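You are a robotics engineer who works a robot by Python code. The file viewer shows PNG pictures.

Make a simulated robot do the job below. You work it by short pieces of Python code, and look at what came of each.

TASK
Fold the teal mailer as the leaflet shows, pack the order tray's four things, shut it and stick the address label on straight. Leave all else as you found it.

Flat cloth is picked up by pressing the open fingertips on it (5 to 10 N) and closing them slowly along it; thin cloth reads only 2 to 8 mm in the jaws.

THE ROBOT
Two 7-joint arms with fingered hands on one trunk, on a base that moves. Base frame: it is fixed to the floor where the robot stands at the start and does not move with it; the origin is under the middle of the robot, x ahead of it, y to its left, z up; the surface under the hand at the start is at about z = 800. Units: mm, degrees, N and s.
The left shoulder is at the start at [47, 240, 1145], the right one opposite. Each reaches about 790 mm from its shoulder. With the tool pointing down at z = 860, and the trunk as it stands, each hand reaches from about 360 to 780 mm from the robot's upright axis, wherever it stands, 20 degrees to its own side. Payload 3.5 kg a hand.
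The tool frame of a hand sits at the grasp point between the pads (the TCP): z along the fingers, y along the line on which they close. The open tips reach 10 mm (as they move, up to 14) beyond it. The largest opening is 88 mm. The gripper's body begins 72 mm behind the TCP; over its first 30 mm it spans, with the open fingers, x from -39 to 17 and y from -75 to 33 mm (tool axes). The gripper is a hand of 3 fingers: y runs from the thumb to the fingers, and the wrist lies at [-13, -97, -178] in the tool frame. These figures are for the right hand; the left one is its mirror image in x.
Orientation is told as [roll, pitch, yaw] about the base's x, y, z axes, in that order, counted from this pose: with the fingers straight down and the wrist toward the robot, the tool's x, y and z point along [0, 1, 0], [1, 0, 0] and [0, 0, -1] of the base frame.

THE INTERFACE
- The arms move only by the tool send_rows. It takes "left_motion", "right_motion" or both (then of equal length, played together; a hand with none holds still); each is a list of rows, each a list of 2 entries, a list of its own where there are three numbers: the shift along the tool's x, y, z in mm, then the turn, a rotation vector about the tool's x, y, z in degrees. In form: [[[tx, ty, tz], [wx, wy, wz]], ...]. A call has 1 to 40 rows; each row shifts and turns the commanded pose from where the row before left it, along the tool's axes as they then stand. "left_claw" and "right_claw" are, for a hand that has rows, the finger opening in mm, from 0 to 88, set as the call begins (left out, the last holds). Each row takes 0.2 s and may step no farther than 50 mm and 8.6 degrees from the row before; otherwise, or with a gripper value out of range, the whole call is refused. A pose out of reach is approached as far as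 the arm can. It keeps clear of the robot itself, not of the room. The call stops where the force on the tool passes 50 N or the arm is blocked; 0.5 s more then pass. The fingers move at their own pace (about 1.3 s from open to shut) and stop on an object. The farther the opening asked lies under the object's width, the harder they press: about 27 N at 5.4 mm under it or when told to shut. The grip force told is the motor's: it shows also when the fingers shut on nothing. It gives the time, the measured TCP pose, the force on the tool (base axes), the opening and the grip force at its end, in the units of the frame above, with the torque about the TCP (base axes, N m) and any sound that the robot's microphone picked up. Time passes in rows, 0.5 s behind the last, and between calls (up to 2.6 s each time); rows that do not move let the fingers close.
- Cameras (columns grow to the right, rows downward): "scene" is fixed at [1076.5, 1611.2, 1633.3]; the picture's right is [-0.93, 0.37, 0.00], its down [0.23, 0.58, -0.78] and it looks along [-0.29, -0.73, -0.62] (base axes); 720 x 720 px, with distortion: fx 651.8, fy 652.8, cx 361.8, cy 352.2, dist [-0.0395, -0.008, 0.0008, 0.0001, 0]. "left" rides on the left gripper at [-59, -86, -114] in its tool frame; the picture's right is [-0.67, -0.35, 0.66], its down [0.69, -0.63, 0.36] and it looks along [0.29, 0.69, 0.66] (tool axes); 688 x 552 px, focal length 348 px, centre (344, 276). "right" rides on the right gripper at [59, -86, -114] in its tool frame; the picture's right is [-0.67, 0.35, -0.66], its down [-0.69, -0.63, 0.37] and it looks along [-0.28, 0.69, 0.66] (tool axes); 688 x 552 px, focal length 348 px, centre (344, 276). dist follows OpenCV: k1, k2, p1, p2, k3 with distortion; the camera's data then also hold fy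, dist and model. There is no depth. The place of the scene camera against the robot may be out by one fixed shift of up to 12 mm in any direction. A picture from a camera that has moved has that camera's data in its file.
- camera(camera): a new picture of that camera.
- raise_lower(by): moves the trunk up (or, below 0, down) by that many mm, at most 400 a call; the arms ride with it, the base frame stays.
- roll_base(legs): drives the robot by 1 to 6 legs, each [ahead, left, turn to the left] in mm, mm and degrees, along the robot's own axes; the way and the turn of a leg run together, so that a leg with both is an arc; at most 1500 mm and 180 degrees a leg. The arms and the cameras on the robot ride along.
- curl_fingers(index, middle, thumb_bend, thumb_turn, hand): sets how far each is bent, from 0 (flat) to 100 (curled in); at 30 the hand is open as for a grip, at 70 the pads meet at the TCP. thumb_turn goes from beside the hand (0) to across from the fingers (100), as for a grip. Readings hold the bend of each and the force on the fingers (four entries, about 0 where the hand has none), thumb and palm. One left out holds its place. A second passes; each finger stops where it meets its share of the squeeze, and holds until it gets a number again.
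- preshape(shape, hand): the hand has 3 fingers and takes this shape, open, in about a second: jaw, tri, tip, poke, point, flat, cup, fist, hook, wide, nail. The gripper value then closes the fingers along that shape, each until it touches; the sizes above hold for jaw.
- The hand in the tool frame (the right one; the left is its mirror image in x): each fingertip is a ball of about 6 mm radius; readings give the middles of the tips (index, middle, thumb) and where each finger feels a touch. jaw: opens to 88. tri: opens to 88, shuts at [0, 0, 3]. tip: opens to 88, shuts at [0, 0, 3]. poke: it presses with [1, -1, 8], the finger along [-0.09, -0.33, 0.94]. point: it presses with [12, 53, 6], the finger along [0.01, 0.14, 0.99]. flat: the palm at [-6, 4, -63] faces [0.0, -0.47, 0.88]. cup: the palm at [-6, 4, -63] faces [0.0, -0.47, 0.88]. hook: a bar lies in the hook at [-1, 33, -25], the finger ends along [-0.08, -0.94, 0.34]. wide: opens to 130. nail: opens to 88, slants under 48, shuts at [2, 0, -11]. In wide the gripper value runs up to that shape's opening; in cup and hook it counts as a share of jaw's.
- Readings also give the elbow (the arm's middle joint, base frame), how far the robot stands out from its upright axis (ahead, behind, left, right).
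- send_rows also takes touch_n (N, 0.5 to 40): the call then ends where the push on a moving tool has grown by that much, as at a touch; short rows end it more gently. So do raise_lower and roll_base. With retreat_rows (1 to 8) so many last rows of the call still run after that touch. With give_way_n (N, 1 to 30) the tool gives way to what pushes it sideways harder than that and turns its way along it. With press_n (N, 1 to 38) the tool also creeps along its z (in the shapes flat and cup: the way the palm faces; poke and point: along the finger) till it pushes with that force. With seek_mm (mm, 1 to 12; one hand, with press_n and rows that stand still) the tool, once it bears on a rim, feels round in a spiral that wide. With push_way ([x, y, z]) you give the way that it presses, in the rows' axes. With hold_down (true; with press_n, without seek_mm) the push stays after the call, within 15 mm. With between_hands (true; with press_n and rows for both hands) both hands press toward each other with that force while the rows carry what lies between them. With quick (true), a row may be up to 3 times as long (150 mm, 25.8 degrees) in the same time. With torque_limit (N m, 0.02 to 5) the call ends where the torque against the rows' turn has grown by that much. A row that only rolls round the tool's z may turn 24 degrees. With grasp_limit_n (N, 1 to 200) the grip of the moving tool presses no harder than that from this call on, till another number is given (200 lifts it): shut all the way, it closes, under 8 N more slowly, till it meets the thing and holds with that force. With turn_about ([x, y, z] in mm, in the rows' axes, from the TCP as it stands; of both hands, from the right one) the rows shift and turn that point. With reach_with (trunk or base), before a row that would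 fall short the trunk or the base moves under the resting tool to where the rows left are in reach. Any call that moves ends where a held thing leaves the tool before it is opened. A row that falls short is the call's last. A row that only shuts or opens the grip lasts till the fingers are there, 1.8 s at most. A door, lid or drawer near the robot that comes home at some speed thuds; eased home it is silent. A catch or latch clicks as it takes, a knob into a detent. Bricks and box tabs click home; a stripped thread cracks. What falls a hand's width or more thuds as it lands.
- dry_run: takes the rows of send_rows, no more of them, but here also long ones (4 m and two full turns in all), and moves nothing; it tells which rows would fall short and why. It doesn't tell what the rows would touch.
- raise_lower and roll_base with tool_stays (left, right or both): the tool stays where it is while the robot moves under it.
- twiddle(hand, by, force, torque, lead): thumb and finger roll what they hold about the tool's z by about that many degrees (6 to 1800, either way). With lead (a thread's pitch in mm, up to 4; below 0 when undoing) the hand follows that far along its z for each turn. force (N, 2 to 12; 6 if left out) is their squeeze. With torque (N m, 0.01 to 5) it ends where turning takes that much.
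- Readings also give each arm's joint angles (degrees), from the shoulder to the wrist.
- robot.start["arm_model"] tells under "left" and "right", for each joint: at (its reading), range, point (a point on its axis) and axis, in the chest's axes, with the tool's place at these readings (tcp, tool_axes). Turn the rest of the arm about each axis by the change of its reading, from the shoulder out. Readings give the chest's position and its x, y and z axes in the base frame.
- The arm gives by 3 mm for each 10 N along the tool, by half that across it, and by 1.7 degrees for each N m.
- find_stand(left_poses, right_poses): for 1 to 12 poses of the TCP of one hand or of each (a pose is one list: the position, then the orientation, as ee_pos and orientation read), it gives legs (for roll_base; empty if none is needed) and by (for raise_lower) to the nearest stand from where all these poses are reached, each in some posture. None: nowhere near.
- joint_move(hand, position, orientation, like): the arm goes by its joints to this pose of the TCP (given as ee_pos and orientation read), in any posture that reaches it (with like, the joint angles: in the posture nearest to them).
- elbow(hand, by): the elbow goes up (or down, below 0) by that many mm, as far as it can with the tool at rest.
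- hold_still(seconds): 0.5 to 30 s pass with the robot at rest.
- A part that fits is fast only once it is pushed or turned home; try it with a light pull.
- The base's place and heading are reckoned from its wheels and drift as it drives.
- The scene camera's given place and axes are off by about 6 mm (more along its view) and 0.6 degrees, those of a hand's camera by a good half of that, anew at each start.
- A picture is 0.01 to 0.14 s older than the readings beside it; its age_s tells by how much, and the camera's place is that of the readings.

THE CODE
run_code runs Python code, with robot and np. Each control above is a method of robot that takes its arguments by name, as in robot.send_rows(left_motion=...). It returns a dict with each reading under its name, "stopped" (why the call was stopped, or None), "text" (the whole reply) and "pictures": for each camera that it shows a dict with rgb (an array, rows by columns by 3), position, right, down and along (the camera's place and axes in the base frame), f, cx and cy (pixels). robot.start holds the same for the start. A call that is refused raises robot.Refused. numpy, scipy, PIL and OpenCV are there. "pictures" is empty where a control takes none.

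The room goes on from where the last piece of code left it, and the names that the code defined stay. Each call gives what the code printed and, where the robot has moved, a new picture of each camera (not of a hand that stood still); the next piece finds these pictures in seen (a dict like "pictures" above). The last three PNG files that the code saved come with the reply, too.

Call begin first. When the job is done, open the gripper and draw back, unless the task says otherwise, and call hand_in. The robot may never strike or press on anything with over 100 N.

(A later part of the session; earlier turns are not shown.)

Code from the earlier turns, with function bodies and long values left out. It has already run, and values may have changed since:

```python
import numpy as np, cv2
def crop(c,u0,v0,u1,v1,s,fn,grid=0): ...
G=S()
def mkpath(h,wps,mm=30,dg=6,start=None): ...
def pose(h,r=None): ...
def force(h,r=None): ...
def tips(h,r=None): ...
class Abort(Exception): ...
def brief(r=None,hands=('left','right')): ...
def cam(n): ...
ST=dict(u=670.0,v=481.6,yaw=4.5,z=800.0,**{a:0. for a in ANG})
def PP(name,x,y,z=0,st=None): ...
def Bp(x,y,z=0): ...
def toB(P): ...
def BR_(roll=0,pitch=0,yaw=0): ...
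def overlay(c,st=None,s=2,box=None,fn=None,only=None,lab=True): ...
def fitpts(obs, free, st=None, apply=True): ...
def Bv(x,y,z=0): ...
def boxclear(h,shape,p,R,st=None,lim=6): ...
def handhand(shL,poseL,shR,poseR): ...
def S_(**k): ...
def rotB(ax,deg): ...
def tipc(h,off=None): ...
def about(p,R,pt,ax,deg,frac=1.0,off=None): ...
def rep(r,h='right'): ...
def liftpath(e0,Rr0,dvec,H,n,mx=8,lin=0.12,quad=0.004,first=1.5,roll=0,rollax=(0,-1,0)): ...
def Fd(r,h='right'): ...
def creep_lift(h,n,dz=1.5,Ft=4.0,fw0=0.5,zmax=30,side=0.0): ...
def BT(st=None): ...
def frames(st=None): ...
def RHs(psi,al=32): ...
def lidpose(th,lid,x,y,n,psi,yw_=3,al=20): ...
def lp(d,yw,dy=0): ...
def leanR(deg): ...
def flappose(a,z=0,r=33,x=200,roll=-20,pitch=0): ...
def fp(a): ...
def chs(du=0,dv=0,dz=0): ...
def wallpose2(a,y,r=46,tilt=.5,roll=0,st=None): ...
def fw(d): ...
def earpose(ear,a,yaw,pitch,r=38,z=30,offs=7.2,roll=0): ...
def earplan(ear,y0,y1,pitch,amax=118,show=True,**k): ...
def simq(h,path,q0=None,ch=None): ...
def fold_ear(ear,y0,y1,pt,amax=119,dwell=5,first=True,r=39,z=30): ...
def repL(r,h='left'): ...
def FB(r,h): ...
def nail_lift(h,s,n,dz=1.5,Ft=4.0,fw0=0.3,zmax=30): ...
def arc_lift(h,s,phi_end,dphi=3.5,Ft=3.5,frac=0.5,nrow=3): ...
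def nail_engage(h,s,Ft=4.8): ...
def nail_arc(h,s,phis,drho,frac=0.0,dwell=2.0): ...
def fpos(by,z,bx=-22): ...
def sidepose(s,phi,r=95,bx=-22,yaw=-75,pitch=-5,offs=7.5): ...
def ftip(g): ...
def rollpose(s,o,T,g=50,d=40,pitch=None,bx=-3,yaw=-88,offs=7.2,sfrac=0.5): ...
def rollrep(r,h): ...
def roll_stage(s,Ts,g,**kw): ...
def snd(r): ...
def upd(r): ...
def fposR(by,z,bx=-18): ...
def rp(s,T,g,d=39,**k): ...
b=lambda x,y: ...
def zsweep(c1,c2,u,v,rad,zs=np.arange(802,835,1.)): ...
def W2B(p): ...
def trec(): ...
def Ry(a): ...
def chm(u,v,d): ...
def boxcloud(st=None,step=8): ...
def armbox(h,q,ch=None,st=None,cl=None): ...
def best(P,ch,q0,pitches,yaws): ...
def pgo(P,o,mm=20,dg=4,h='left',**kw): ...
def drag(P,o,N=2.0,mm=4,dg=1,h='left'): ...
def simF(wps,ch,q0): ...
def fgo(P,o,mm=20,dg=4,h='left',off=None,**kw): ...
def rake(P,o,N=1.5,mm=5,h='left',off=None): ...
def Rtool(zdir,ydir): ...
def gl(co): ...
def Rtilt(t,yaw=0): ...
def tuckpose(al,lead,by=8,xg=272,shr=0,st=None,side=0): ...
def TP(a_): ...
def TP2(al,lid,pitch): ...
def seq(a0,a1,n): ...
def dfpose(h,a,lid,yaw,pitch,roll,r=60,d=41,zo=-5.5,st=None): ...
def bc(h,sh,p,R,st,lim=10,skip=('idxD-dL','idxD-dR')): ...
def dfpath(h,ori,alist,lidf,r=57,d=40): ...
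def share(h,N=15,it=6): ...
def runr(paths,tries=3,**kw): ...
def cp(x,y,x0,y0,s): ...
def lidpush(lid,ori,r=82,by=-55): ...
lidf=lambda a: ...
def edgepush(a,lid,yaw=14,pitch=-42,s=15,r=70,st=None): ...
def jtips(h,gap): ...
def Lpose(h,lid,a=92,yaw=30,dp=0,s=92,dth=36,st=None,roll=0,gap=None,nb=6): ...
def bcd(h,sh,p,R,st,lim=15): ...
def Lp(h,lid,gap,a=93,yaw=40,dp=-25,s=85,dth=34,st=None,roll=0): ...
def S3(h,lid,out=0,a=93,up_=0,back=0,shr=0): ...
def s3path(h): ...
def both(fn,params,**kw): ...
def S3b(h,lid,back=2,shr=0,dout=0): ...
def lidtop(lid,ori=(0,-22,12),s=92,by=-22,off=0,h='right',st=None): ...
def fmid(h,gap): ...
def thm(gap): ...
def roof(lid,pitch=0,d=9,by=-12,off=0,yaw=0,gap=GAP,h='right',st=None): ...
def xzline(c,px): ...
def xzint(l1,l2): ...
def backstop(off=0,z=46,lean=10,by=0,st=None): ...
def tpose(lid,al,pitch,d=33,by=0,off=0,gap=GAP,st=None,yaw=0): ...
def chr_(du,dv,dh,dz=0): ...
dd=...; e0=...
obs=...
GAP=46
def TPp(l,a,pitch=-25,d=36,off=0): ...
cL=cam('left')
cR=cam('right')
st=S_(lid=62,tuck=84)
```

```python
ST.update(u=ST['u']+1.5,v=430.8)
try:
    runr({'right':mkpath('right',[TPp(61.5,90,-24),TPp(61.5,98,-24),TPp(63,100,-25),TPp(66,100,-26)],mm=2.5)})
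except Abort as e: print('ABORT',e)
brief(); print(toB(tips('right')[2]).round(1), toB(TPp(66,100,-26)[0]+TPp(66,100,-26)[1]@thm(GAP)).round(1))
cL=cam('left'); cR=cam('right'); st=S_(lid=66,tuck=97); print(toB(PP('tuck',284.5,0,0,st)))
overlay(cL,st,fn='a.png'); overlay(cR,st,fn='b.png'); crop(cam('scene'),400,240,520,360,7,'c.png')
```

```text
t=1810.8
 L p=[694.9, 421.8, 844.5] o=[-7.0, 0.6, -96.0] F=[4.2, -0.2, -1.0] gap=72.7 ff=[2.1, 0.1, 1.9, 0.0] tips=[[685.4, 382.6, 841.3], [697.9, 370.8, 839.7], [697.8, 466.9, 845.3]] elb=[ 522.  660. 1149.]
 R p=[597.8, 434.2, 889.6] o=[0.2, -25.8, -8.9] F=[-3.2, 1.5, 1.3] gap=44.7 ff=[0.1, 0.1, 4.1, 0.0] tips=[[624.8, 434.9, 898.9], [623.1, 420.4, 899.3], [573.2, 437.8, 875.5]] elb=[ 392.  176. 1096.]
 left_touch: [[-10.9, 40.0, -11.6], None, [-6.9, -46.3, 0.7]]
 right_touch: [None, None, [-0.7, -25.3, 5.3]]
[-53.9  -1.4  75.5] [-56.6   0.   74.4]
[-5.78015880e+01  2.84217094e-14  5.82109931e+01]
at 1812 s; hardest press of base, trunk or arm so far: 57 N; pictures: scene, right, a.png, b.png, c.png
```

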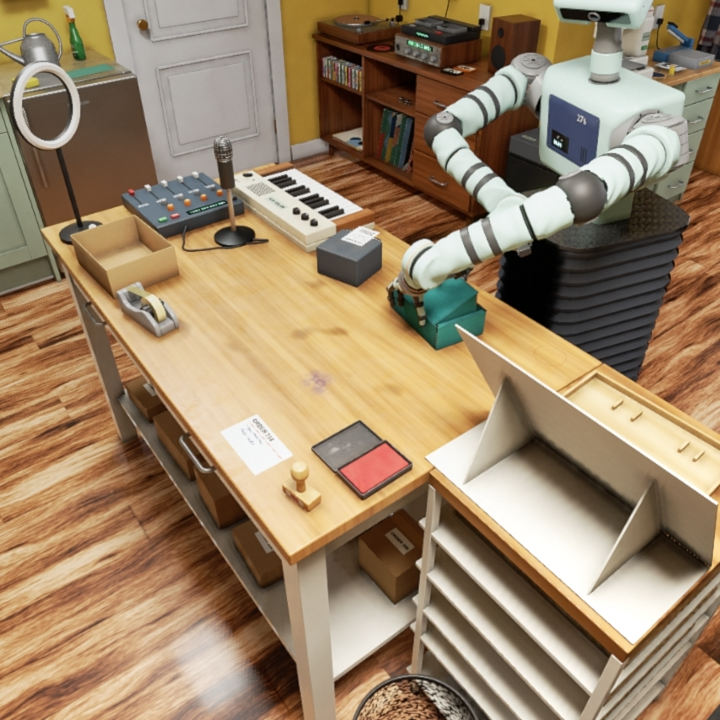

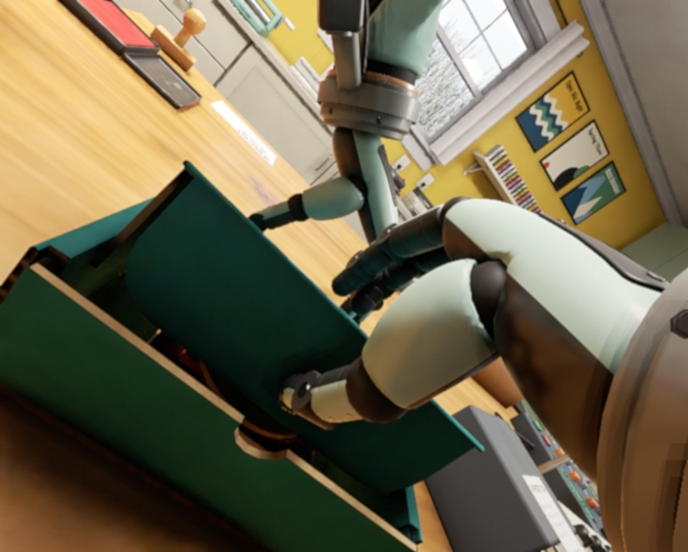

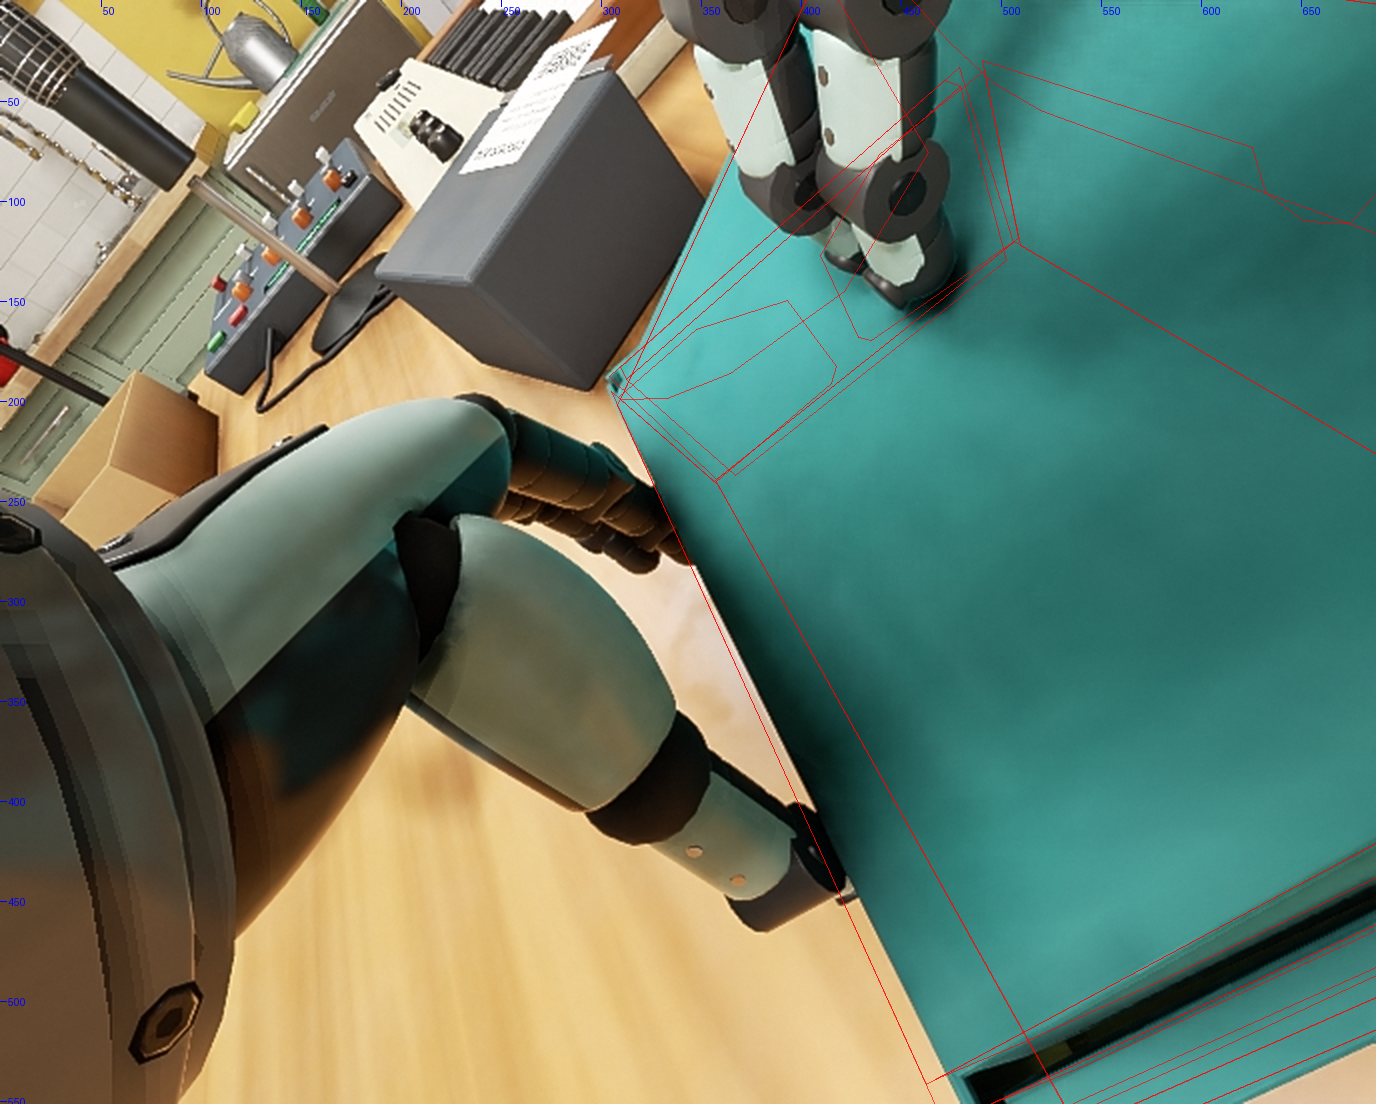

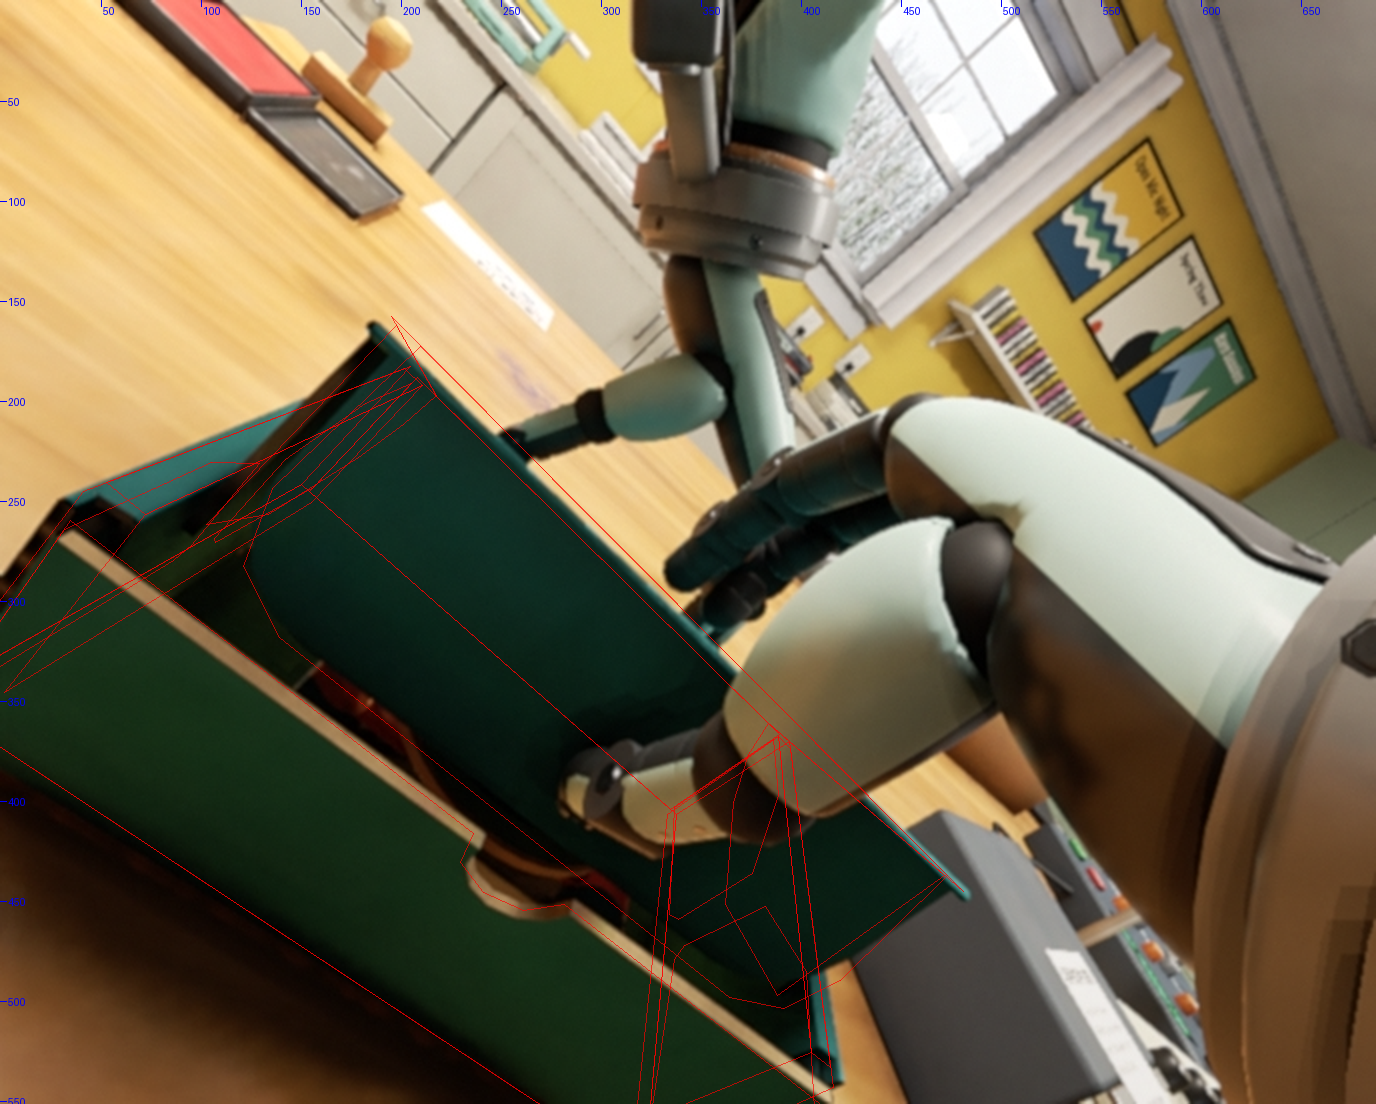

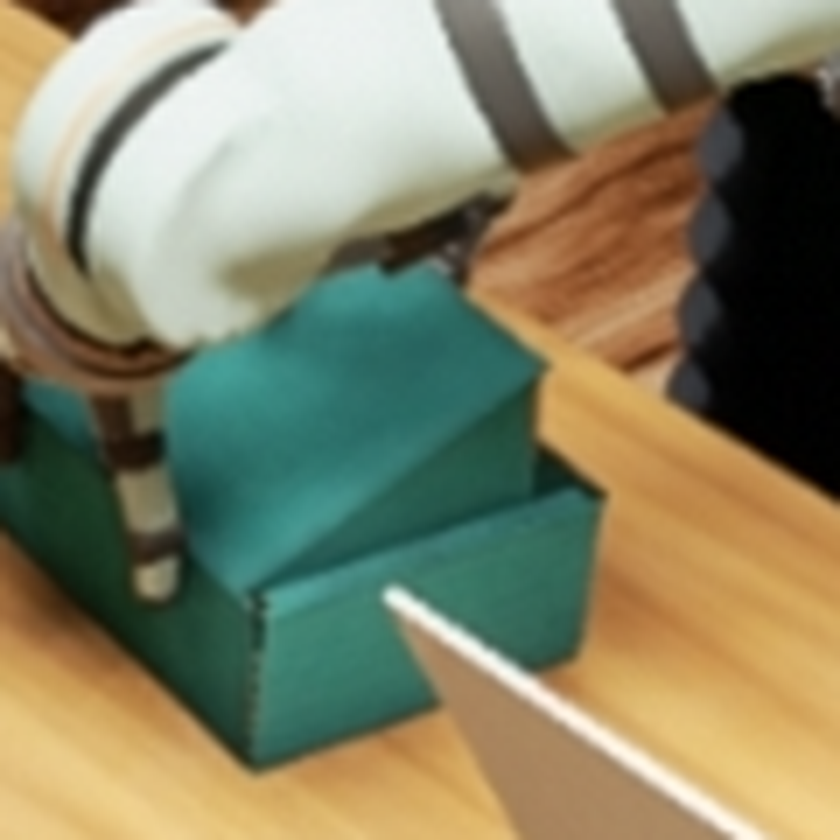

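```python
ST.update(u=ST['u']-1.0,v=432)
try:
    runr({'right':mkpath('right',[TPp(69,95,-26),TPp(73.5,91,-25)],mm=3)})
except Abort as e: print('ABORT',e)
brief(); print([toB(t).round(1) for t in tips('right')])
cL=cam('left'); cR=cam('right'); st=S_(lid=73.5,tuck=93); print(toB(PP('tuck',284.5,0,0,st)))
overlay(cR,st,fn='b.png'); crop(cam('scene'),400,240,520,360,7,'c.png')
```

```text
t=1816.3
 L p=[694.7, 421.6, 844.7] o=[-7.0, 0.6, -96.0] F=[2.2, -0.2, -0.3] gap=74.4 ff=[1.5, 0.0, 1.0, 0.0] tips=[[685.0, 383.7, 840.3], [697.8, 370.5, 839.9], [698.2, 468.4, 845.9]] elb=[ 521.  659. 1151.]
 R p=[588.6, 436.5, 875.6] o=[-0.0, -25.4, -9.0] F=[-2.0, 0.8, 2.5] gap=46.4 ff=[0.9, 2.0, 1.3, 0.0] tips=[[616.4, 437.6, 884.8], [615.6, 423.3, 885.3], [562.0, 441.3, 860.8]] elb=[ 386.  180. 1088.]
 left_touch: [[-13.2, 37.4, -9.4], None, [-8.3, -46.4, 1.4]]
 right_touch: [[5.0, 25.4, 7.0], [-10.8, 29.4, 10.6], [-0.2, -25.8, 5.5]]
[array([-10.1,   4.1,  84.8]), array([ -8.6, -10.2,  85.3]), array([-64.3,  -0.7,  60.8])]
[-6.04643446e+01  4.26325641e-14  4.33465291e+01]
at 1817 s; hardest press of base, trunk or arm so far: 57 N; pictures: scene, right, b.png, c.png
```

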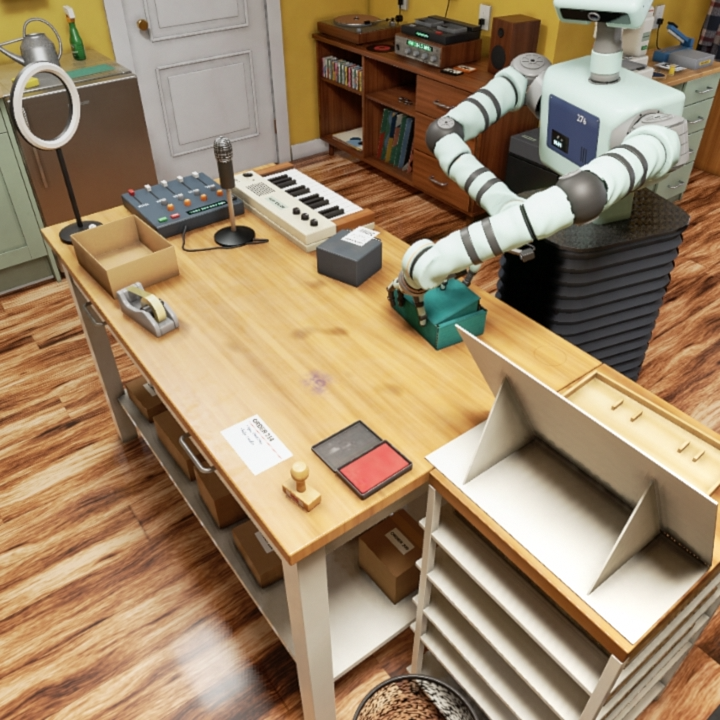

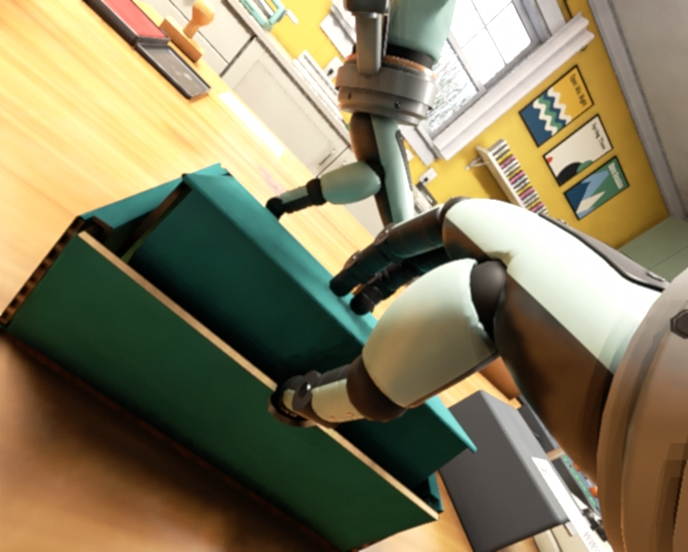

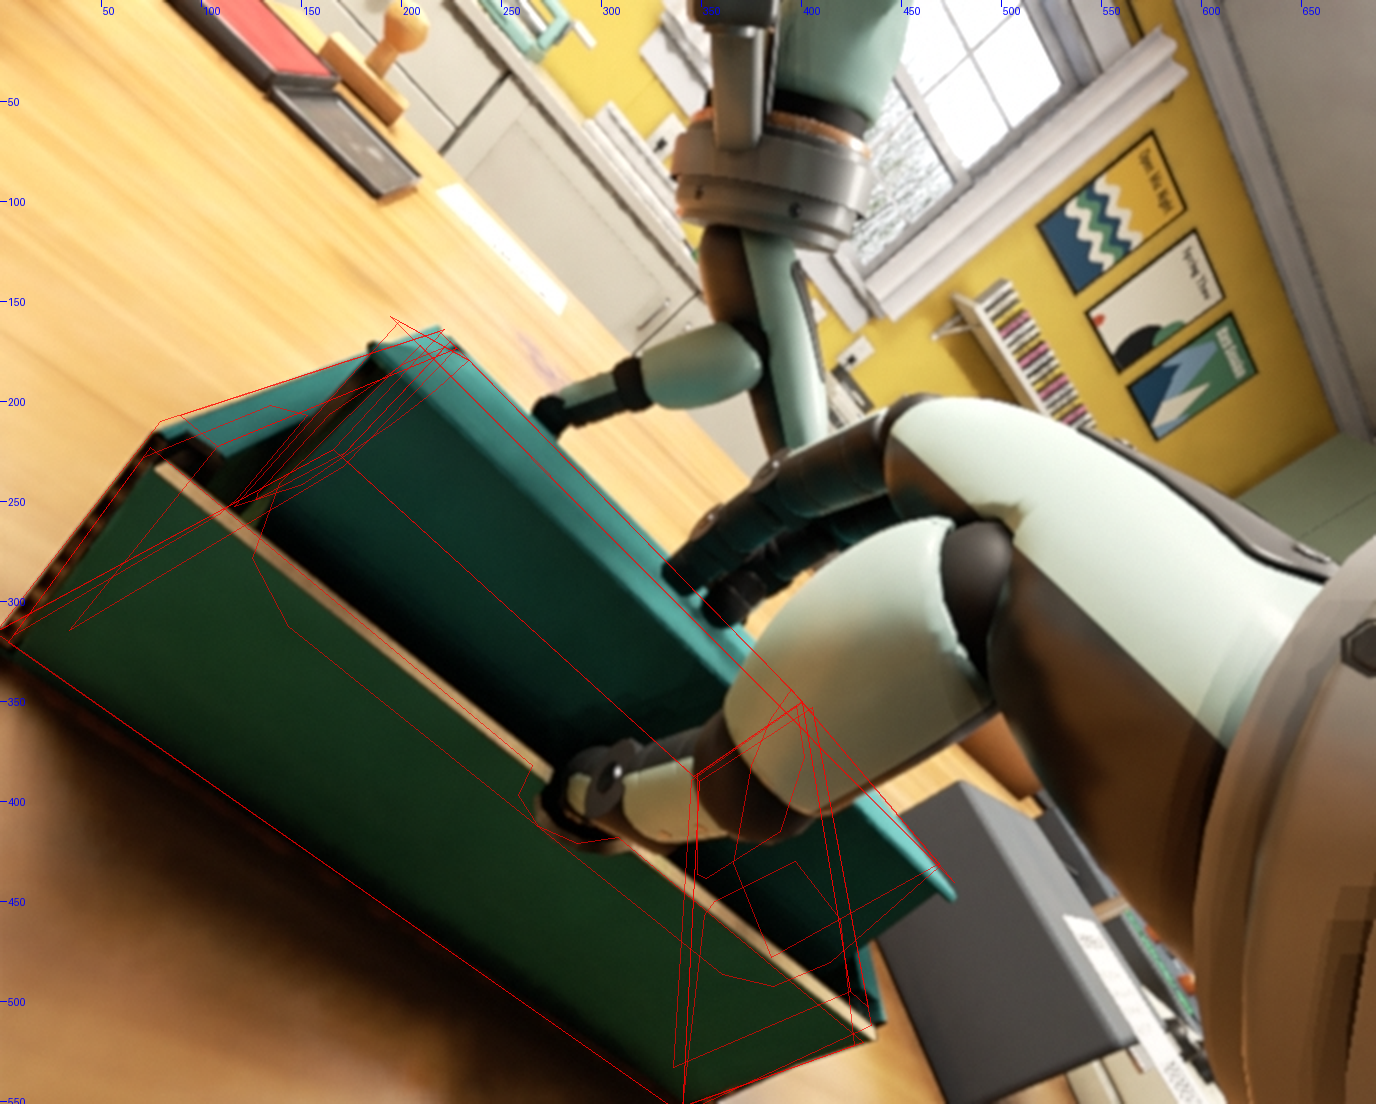

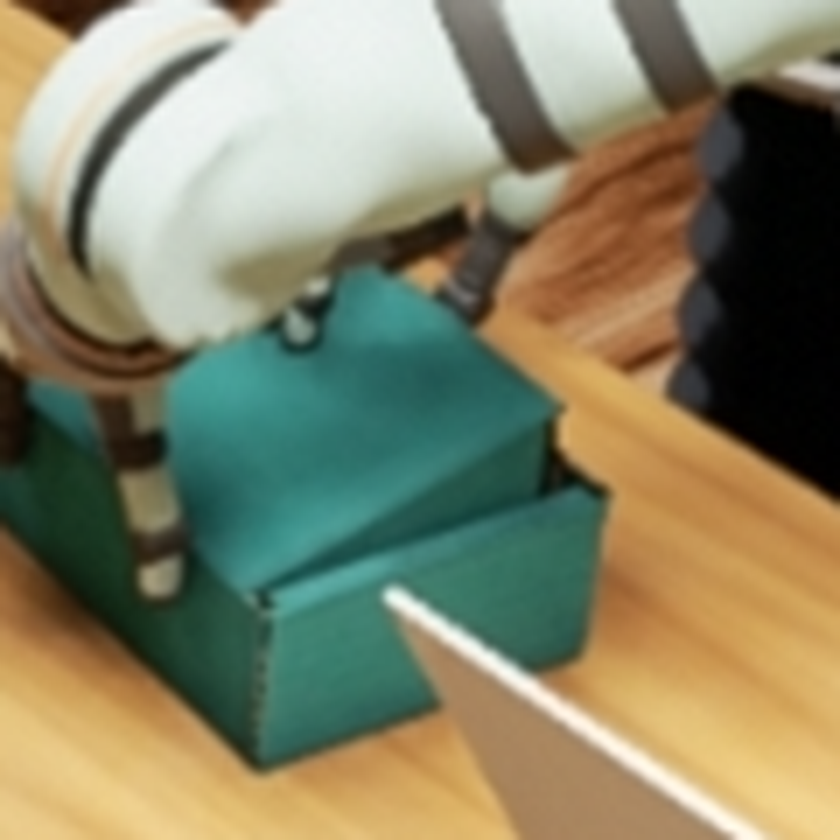

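```python
p0,R0_=pose('right'); fm=p0+R0_@fmid('right',GAP); print(toB(fm))
def FP(P,pitch): R=BR_(0,pitch,0); return P-R@fmid('right',GAP),R
wps=[FP(fm+Bv(0,0,-dz),pt) for dz,pt in [(0,-21),(0.5,-15),(1,-9),(2,-3),(4,2)]]
wps+=[FP(fm+Bv(-dx,0,-dz),4) for dx,dz in [(1.2,7),(1.8,10),(2.2,13),(2.5,16)]]
print(handhand('jaw75',pose('left'),'jaw46',wps[-1]),handhand('jaw75',pose('left'),'jaw46',wps[4]))
try:
    runr({'right':mkpath('right',wps,mm=4,dg=4)})
except Abort as e: print('ABORT',e)
brief(); print([toB(t).round(1) for t in tips('right')], G.snd[-3:])
cL=cam('left'); cR=cam('right'); st=S_(lid=89,tuck=88)
overlay(cR,st,fn='b.png'); crop(cam('scene'),400,240,520,360,7,'c.png')
```

```text
[-9.8156573  -3.36947423 85.32911299]
palm/midP:59 palm/midP:56
t=1823.2
 L p=[694.7, 423.3, 845.3] o=[-7.0, 0.6, -96.0] F=[0.3, -0.4, -1.0] gap=78.8 ff=[0.2, 0.0, 0.0, 0.0] tips=[[685.1, 374.7, 843.4], [697.7, 372.3, 840.5], [699.6, 472.4, 844.9]] elb=[ 523.  659. 1151.]
 R p=[586.5, 437.7, 875.2] o=[-0.1, 3.9, -9.1] F=[-0.3, -1.8, 2.9] gap=45.5 ff=[0.0, 2.5, 0.0, 0.0] tips=[[615.2, 437.7, 870.8], [612.3, 423.6, 869.6], [556.5, 442.5, 873.5]] elb=[ 395.  175. 1107.]
 right_touch: [None, [-7.1, 26.8, 9.5], None]
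[array([-11.2,   4. ,  70.8]), array([-12. , -10.4,  69.6]), array([-70. ,  -0.4,  73.5])] [(966.2, 'heard', 'click, click'), (974.8, 'click, click'), (1058.3, 'click, click')]
at 1824 s; hardest press of base, trunk or arm so far: 57 N; pictures: scene, right, left, b.png, c.png
```

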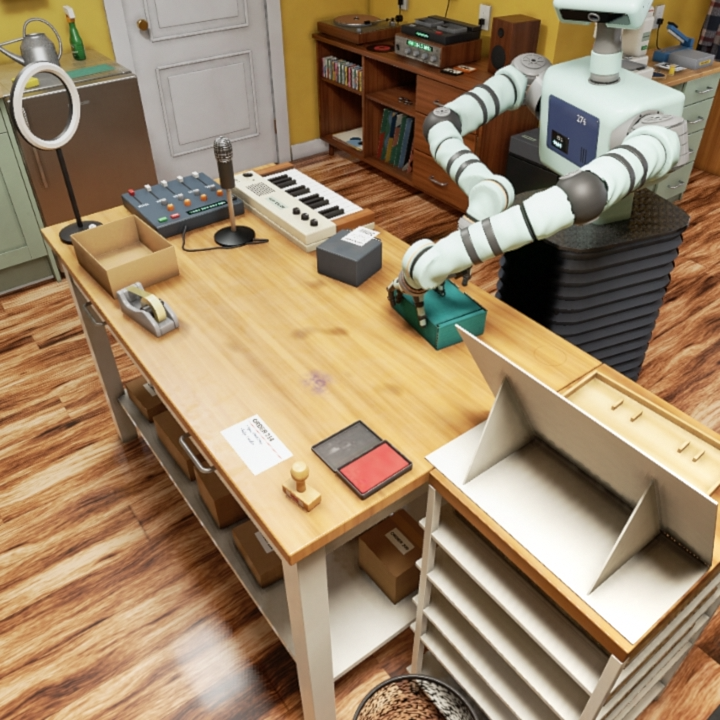

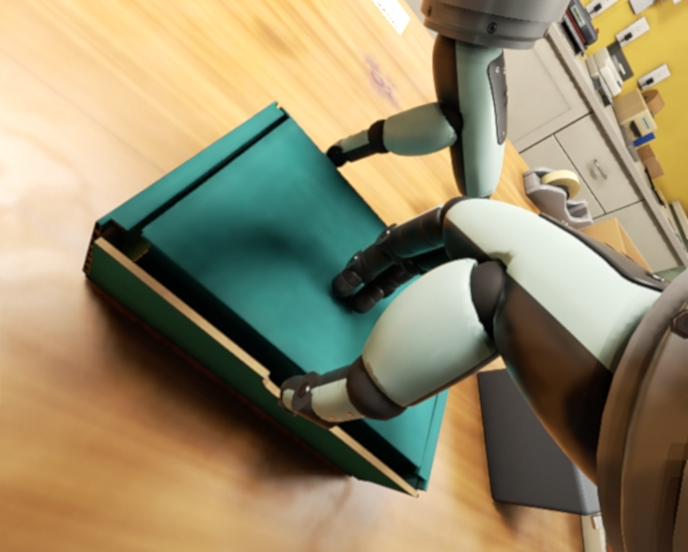

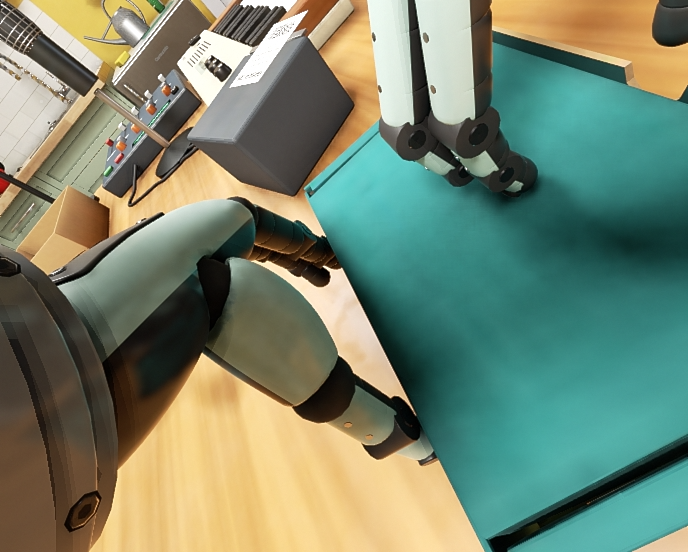

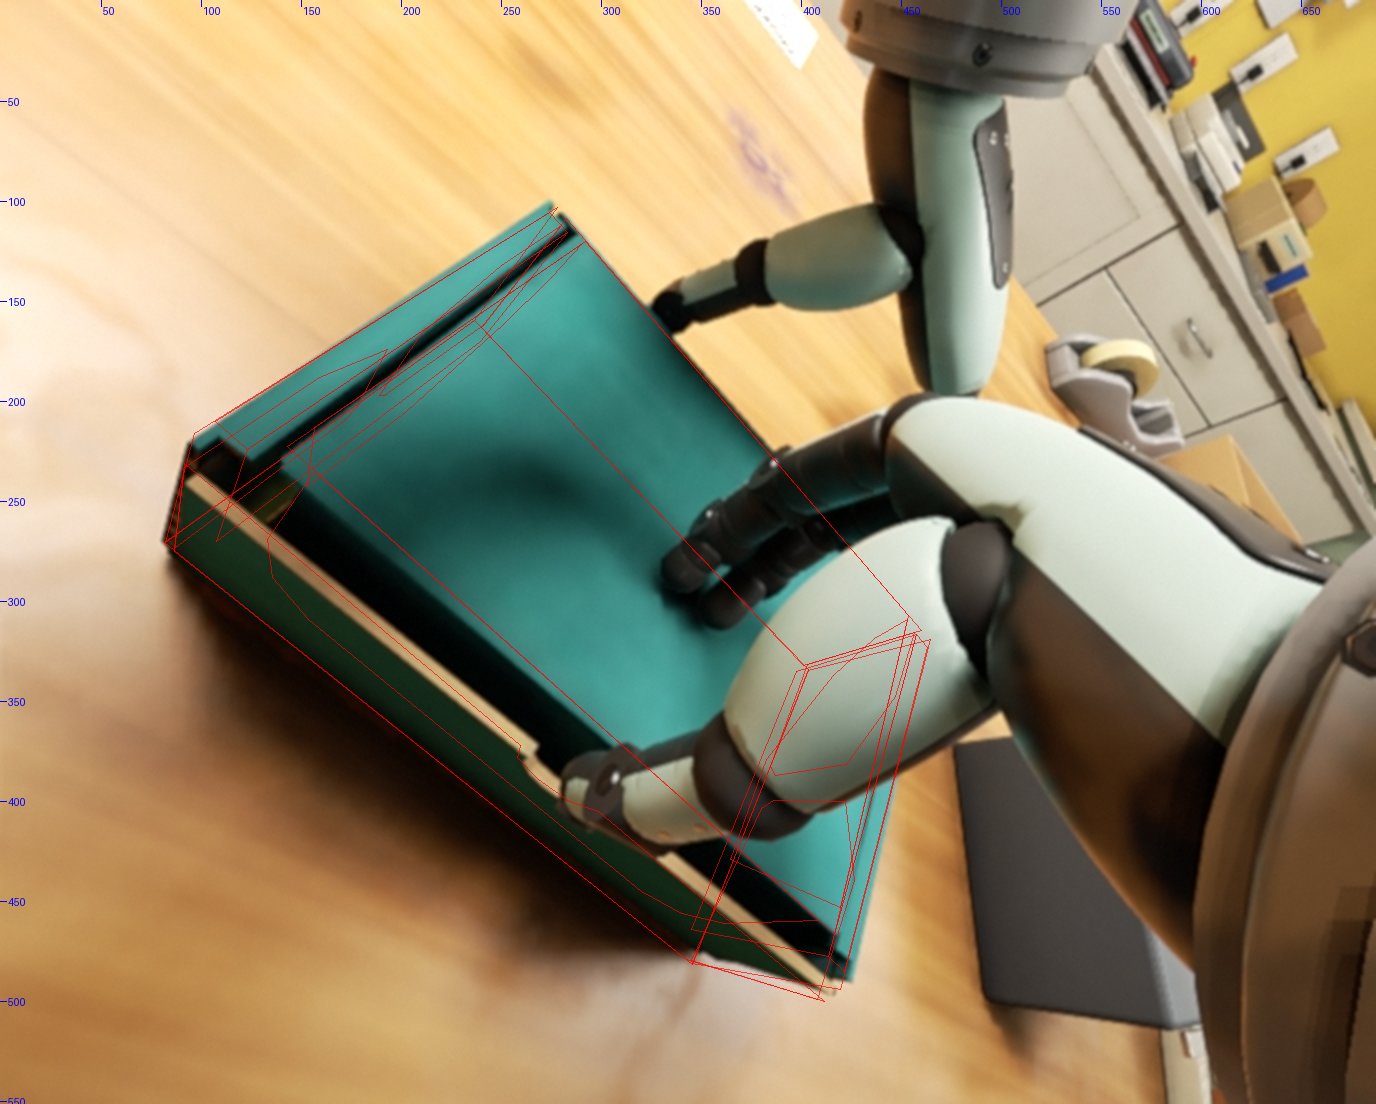

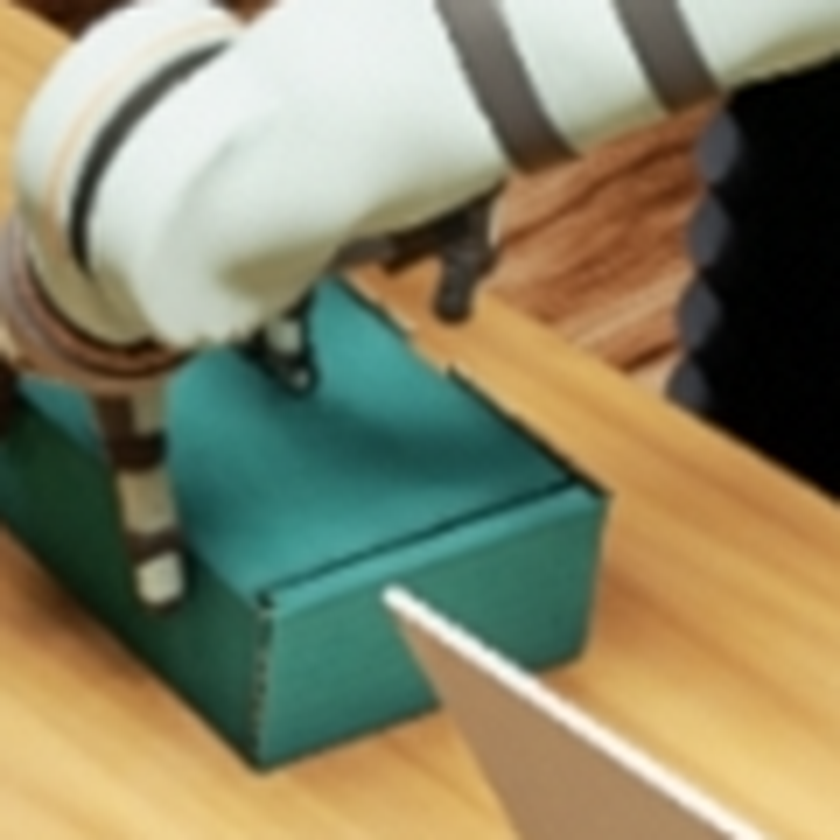

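```python
for k in range(7):
    p0,R0_=pose('right')
    try: runr({'right':[(p0+np.array([0,0,-1.0]),R0_),(p0+np.array([0,0,-2.0]),R0_)]})
    except Abort as e: print('ABORT',e); break
    ff=G.last['right_finger forces']; print([toB(t).round(1) for t in tips('right')[:2]],ff,force('right').round(1),G.snd[-1])
    if sum(ff[:2])>7: break
upd(robot.hold_still(seconds=12)); brief()
cR=cam('right'); st=S_(lid=93,tuck=88)
overlay(cR,st,fn='b.png'); crop(cam('scene'),400,240,520,360,7,'c.png')
```

```text
[array([-11.7,   5.3,  68.1]), array([-12.1, -10.2,  69. ])] [0.4, 0.8, 0.0, 0.0, 0.0, 0.0] [0.  0.4 1.2] (1058.3, 'click, click')
[array([-11. ,   5.5,  66.9]), array([-11.5,  -7.8,  66.5])] [2.2, 0.2, 0.0, 0.1, 0.0, 0.1] [-0.  -0.4  2. ] (1058.3, 'click, click')
[array([-11.8,   4.6,  64.2]), array([-12.3,  -8.7,  63.7])] [4.2, 0.4, 0.1, 0.0, 0.0, 0.0] [1.8 0.2 5.3] (1058.3, 'click, click')
[array([-12.3,   5.5,  63. ]), array([-12. ,  -8.8,  64.1])] [10.1, 0.0, 0.0, 0.0, 0.0, 0.0] [-0.2 -2.5 11. ] (1058.3, 'click, click')
t=1842.1
 L p=[694.6, 423.4, 845.5] o=[-6.9, 0.6, -96.0] F=[0.9, -0.4, -1.0] gap=76.5 ff=[1.0, 0.0, 0.0, 0.1] tips=[[684.2, 386.4, 841.6], [697.6, 372.3, 840.7], [699.6, 472.4, 845.1]] elb=[ 526.  660. 1150.]
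 R p=[585.7, 438.7, 868.7] o=[-0.1, 3.7, -9.0] F=[-1.3, 1.1, 8.7] gap=46.5 ff=[7.0, 1.4, 0.0, 0.0] tips=[[614.7, 438.6, 863.8], [612.2, 425.7, 863.7], [555.6, 443.5, 866.9]] elb=[ 393.  175. 1101.]
 left_mean force: [0.68, 0.06, -0.05]
 left_touch: [[-11.8, 39.2, -10.7], None, None]
 right_mean force: [0.04, 0.16, 8.35]
 right_touch: [[8.3, 31.2, 10.2], [-5.9, 27.4, 10.7], None]
at 1843 s; hardest press of base, trunk or arm so far: 57 N; pictures: scene, right, b.png, c.png
```

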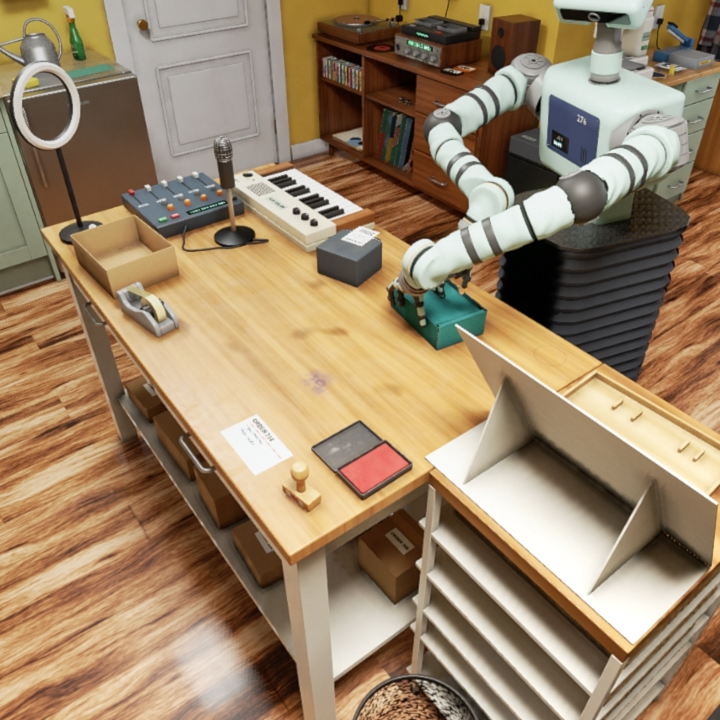

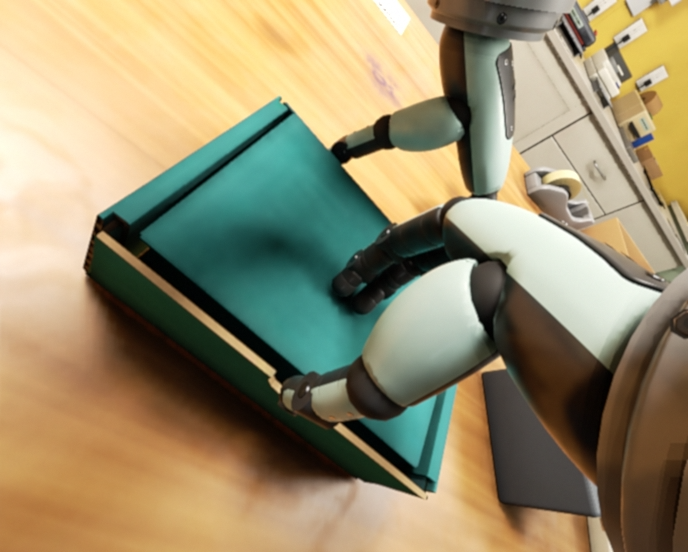

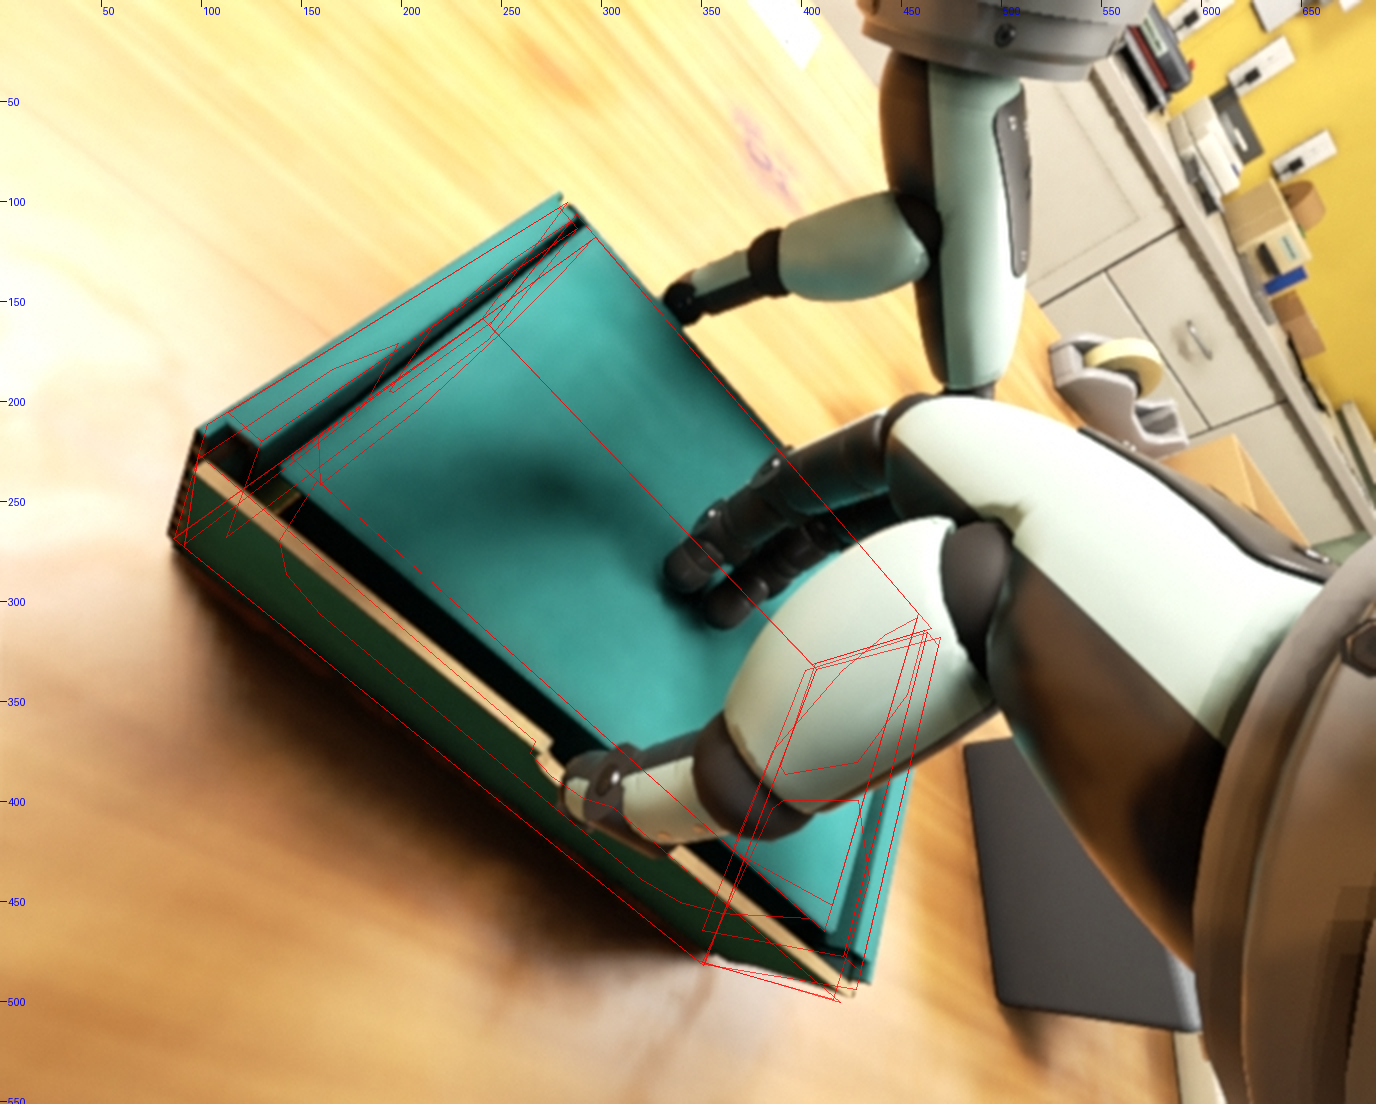

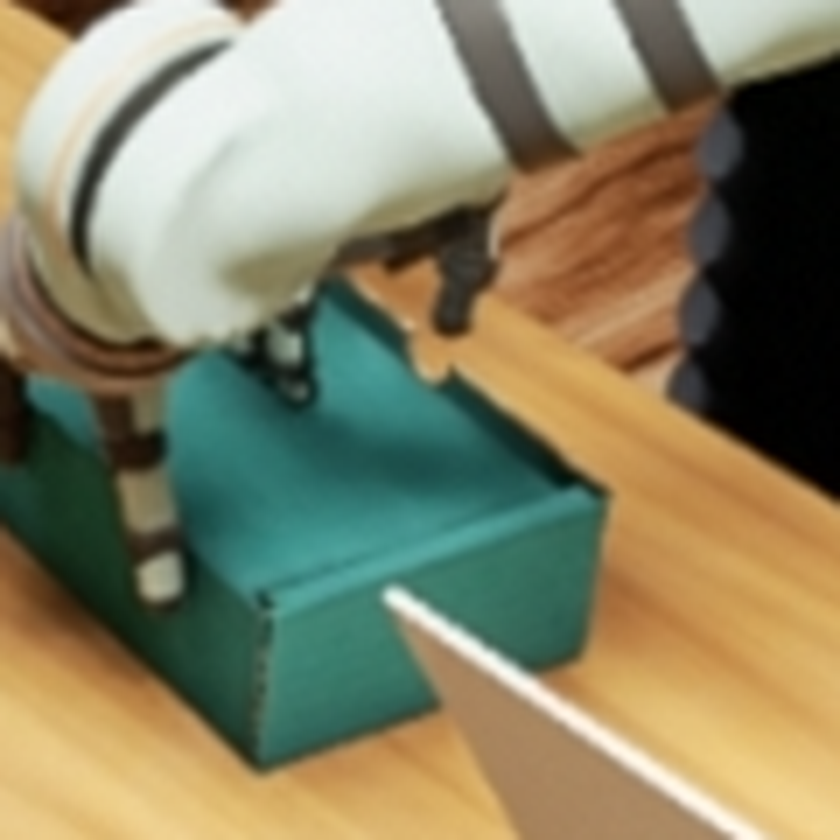

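```python
p0,R0_=pose('right')
try:
    runr({'right':mkpath('right',[(p0+np.array([0,0,12.]),R0_)],mm=2)})
    pL,RL=pose('left'); runr({'left':mkpath('left',[(pL+Bv(12,0,0),RL)],mm=4)})
    runr({'right':mkpath('right',[(Bp(-70,-20,110),BR_(0,-15,0))],mm=15)})
except Abort as e: print('ABORT',e)
upd(robot.hold_still(seconds=5)); brief()
cR=cam('right'); cL=cam('left'); st=S_(lid=93,tuck=88)
overlay(cR,st,fn='b.png'); overlay(cL,st,fn='a.png'); crop(cam('scene'),380,240,520,360,7,'c.png')
```

```text
t=1854.3
 L p=[705.1, 422.3, 845.5] o=[-7.0, 0.5, -96.2] F=[-0.4, -0.8, -0.3] gap=80.6 ff=[0.0, 0.0, 0.1, 0.1] tips=[[694.0, 373.0, 842.8], [708.0, 371.3, 840.8], [710.2, 471.4, 845.0]] elb=[ 527.  647. 1144.]
 R p=[554.1, 423.2, 911.0] o=[-0.1, -15.3, -8.9] F=[0.1, 0.2, 0.2] gap=46.3 ff=[0.1, 0.0, 0.0, 0.0] tips=[[583.5, 423.8, 914.7], [580.7, 410.2, 915.4], [526.3, 427.6, 899.4]] elb=[ 397.  152. 1120.]
 left_mean force: [-0.07, 0.21, -0.02]
 right_mean force: [-0.01, -0.08, -0.03]
at 1856 s; hardest press of base, trunk or arm so far: 57 N; pictures: scene, right, left, b.png, a.png, c.png
```

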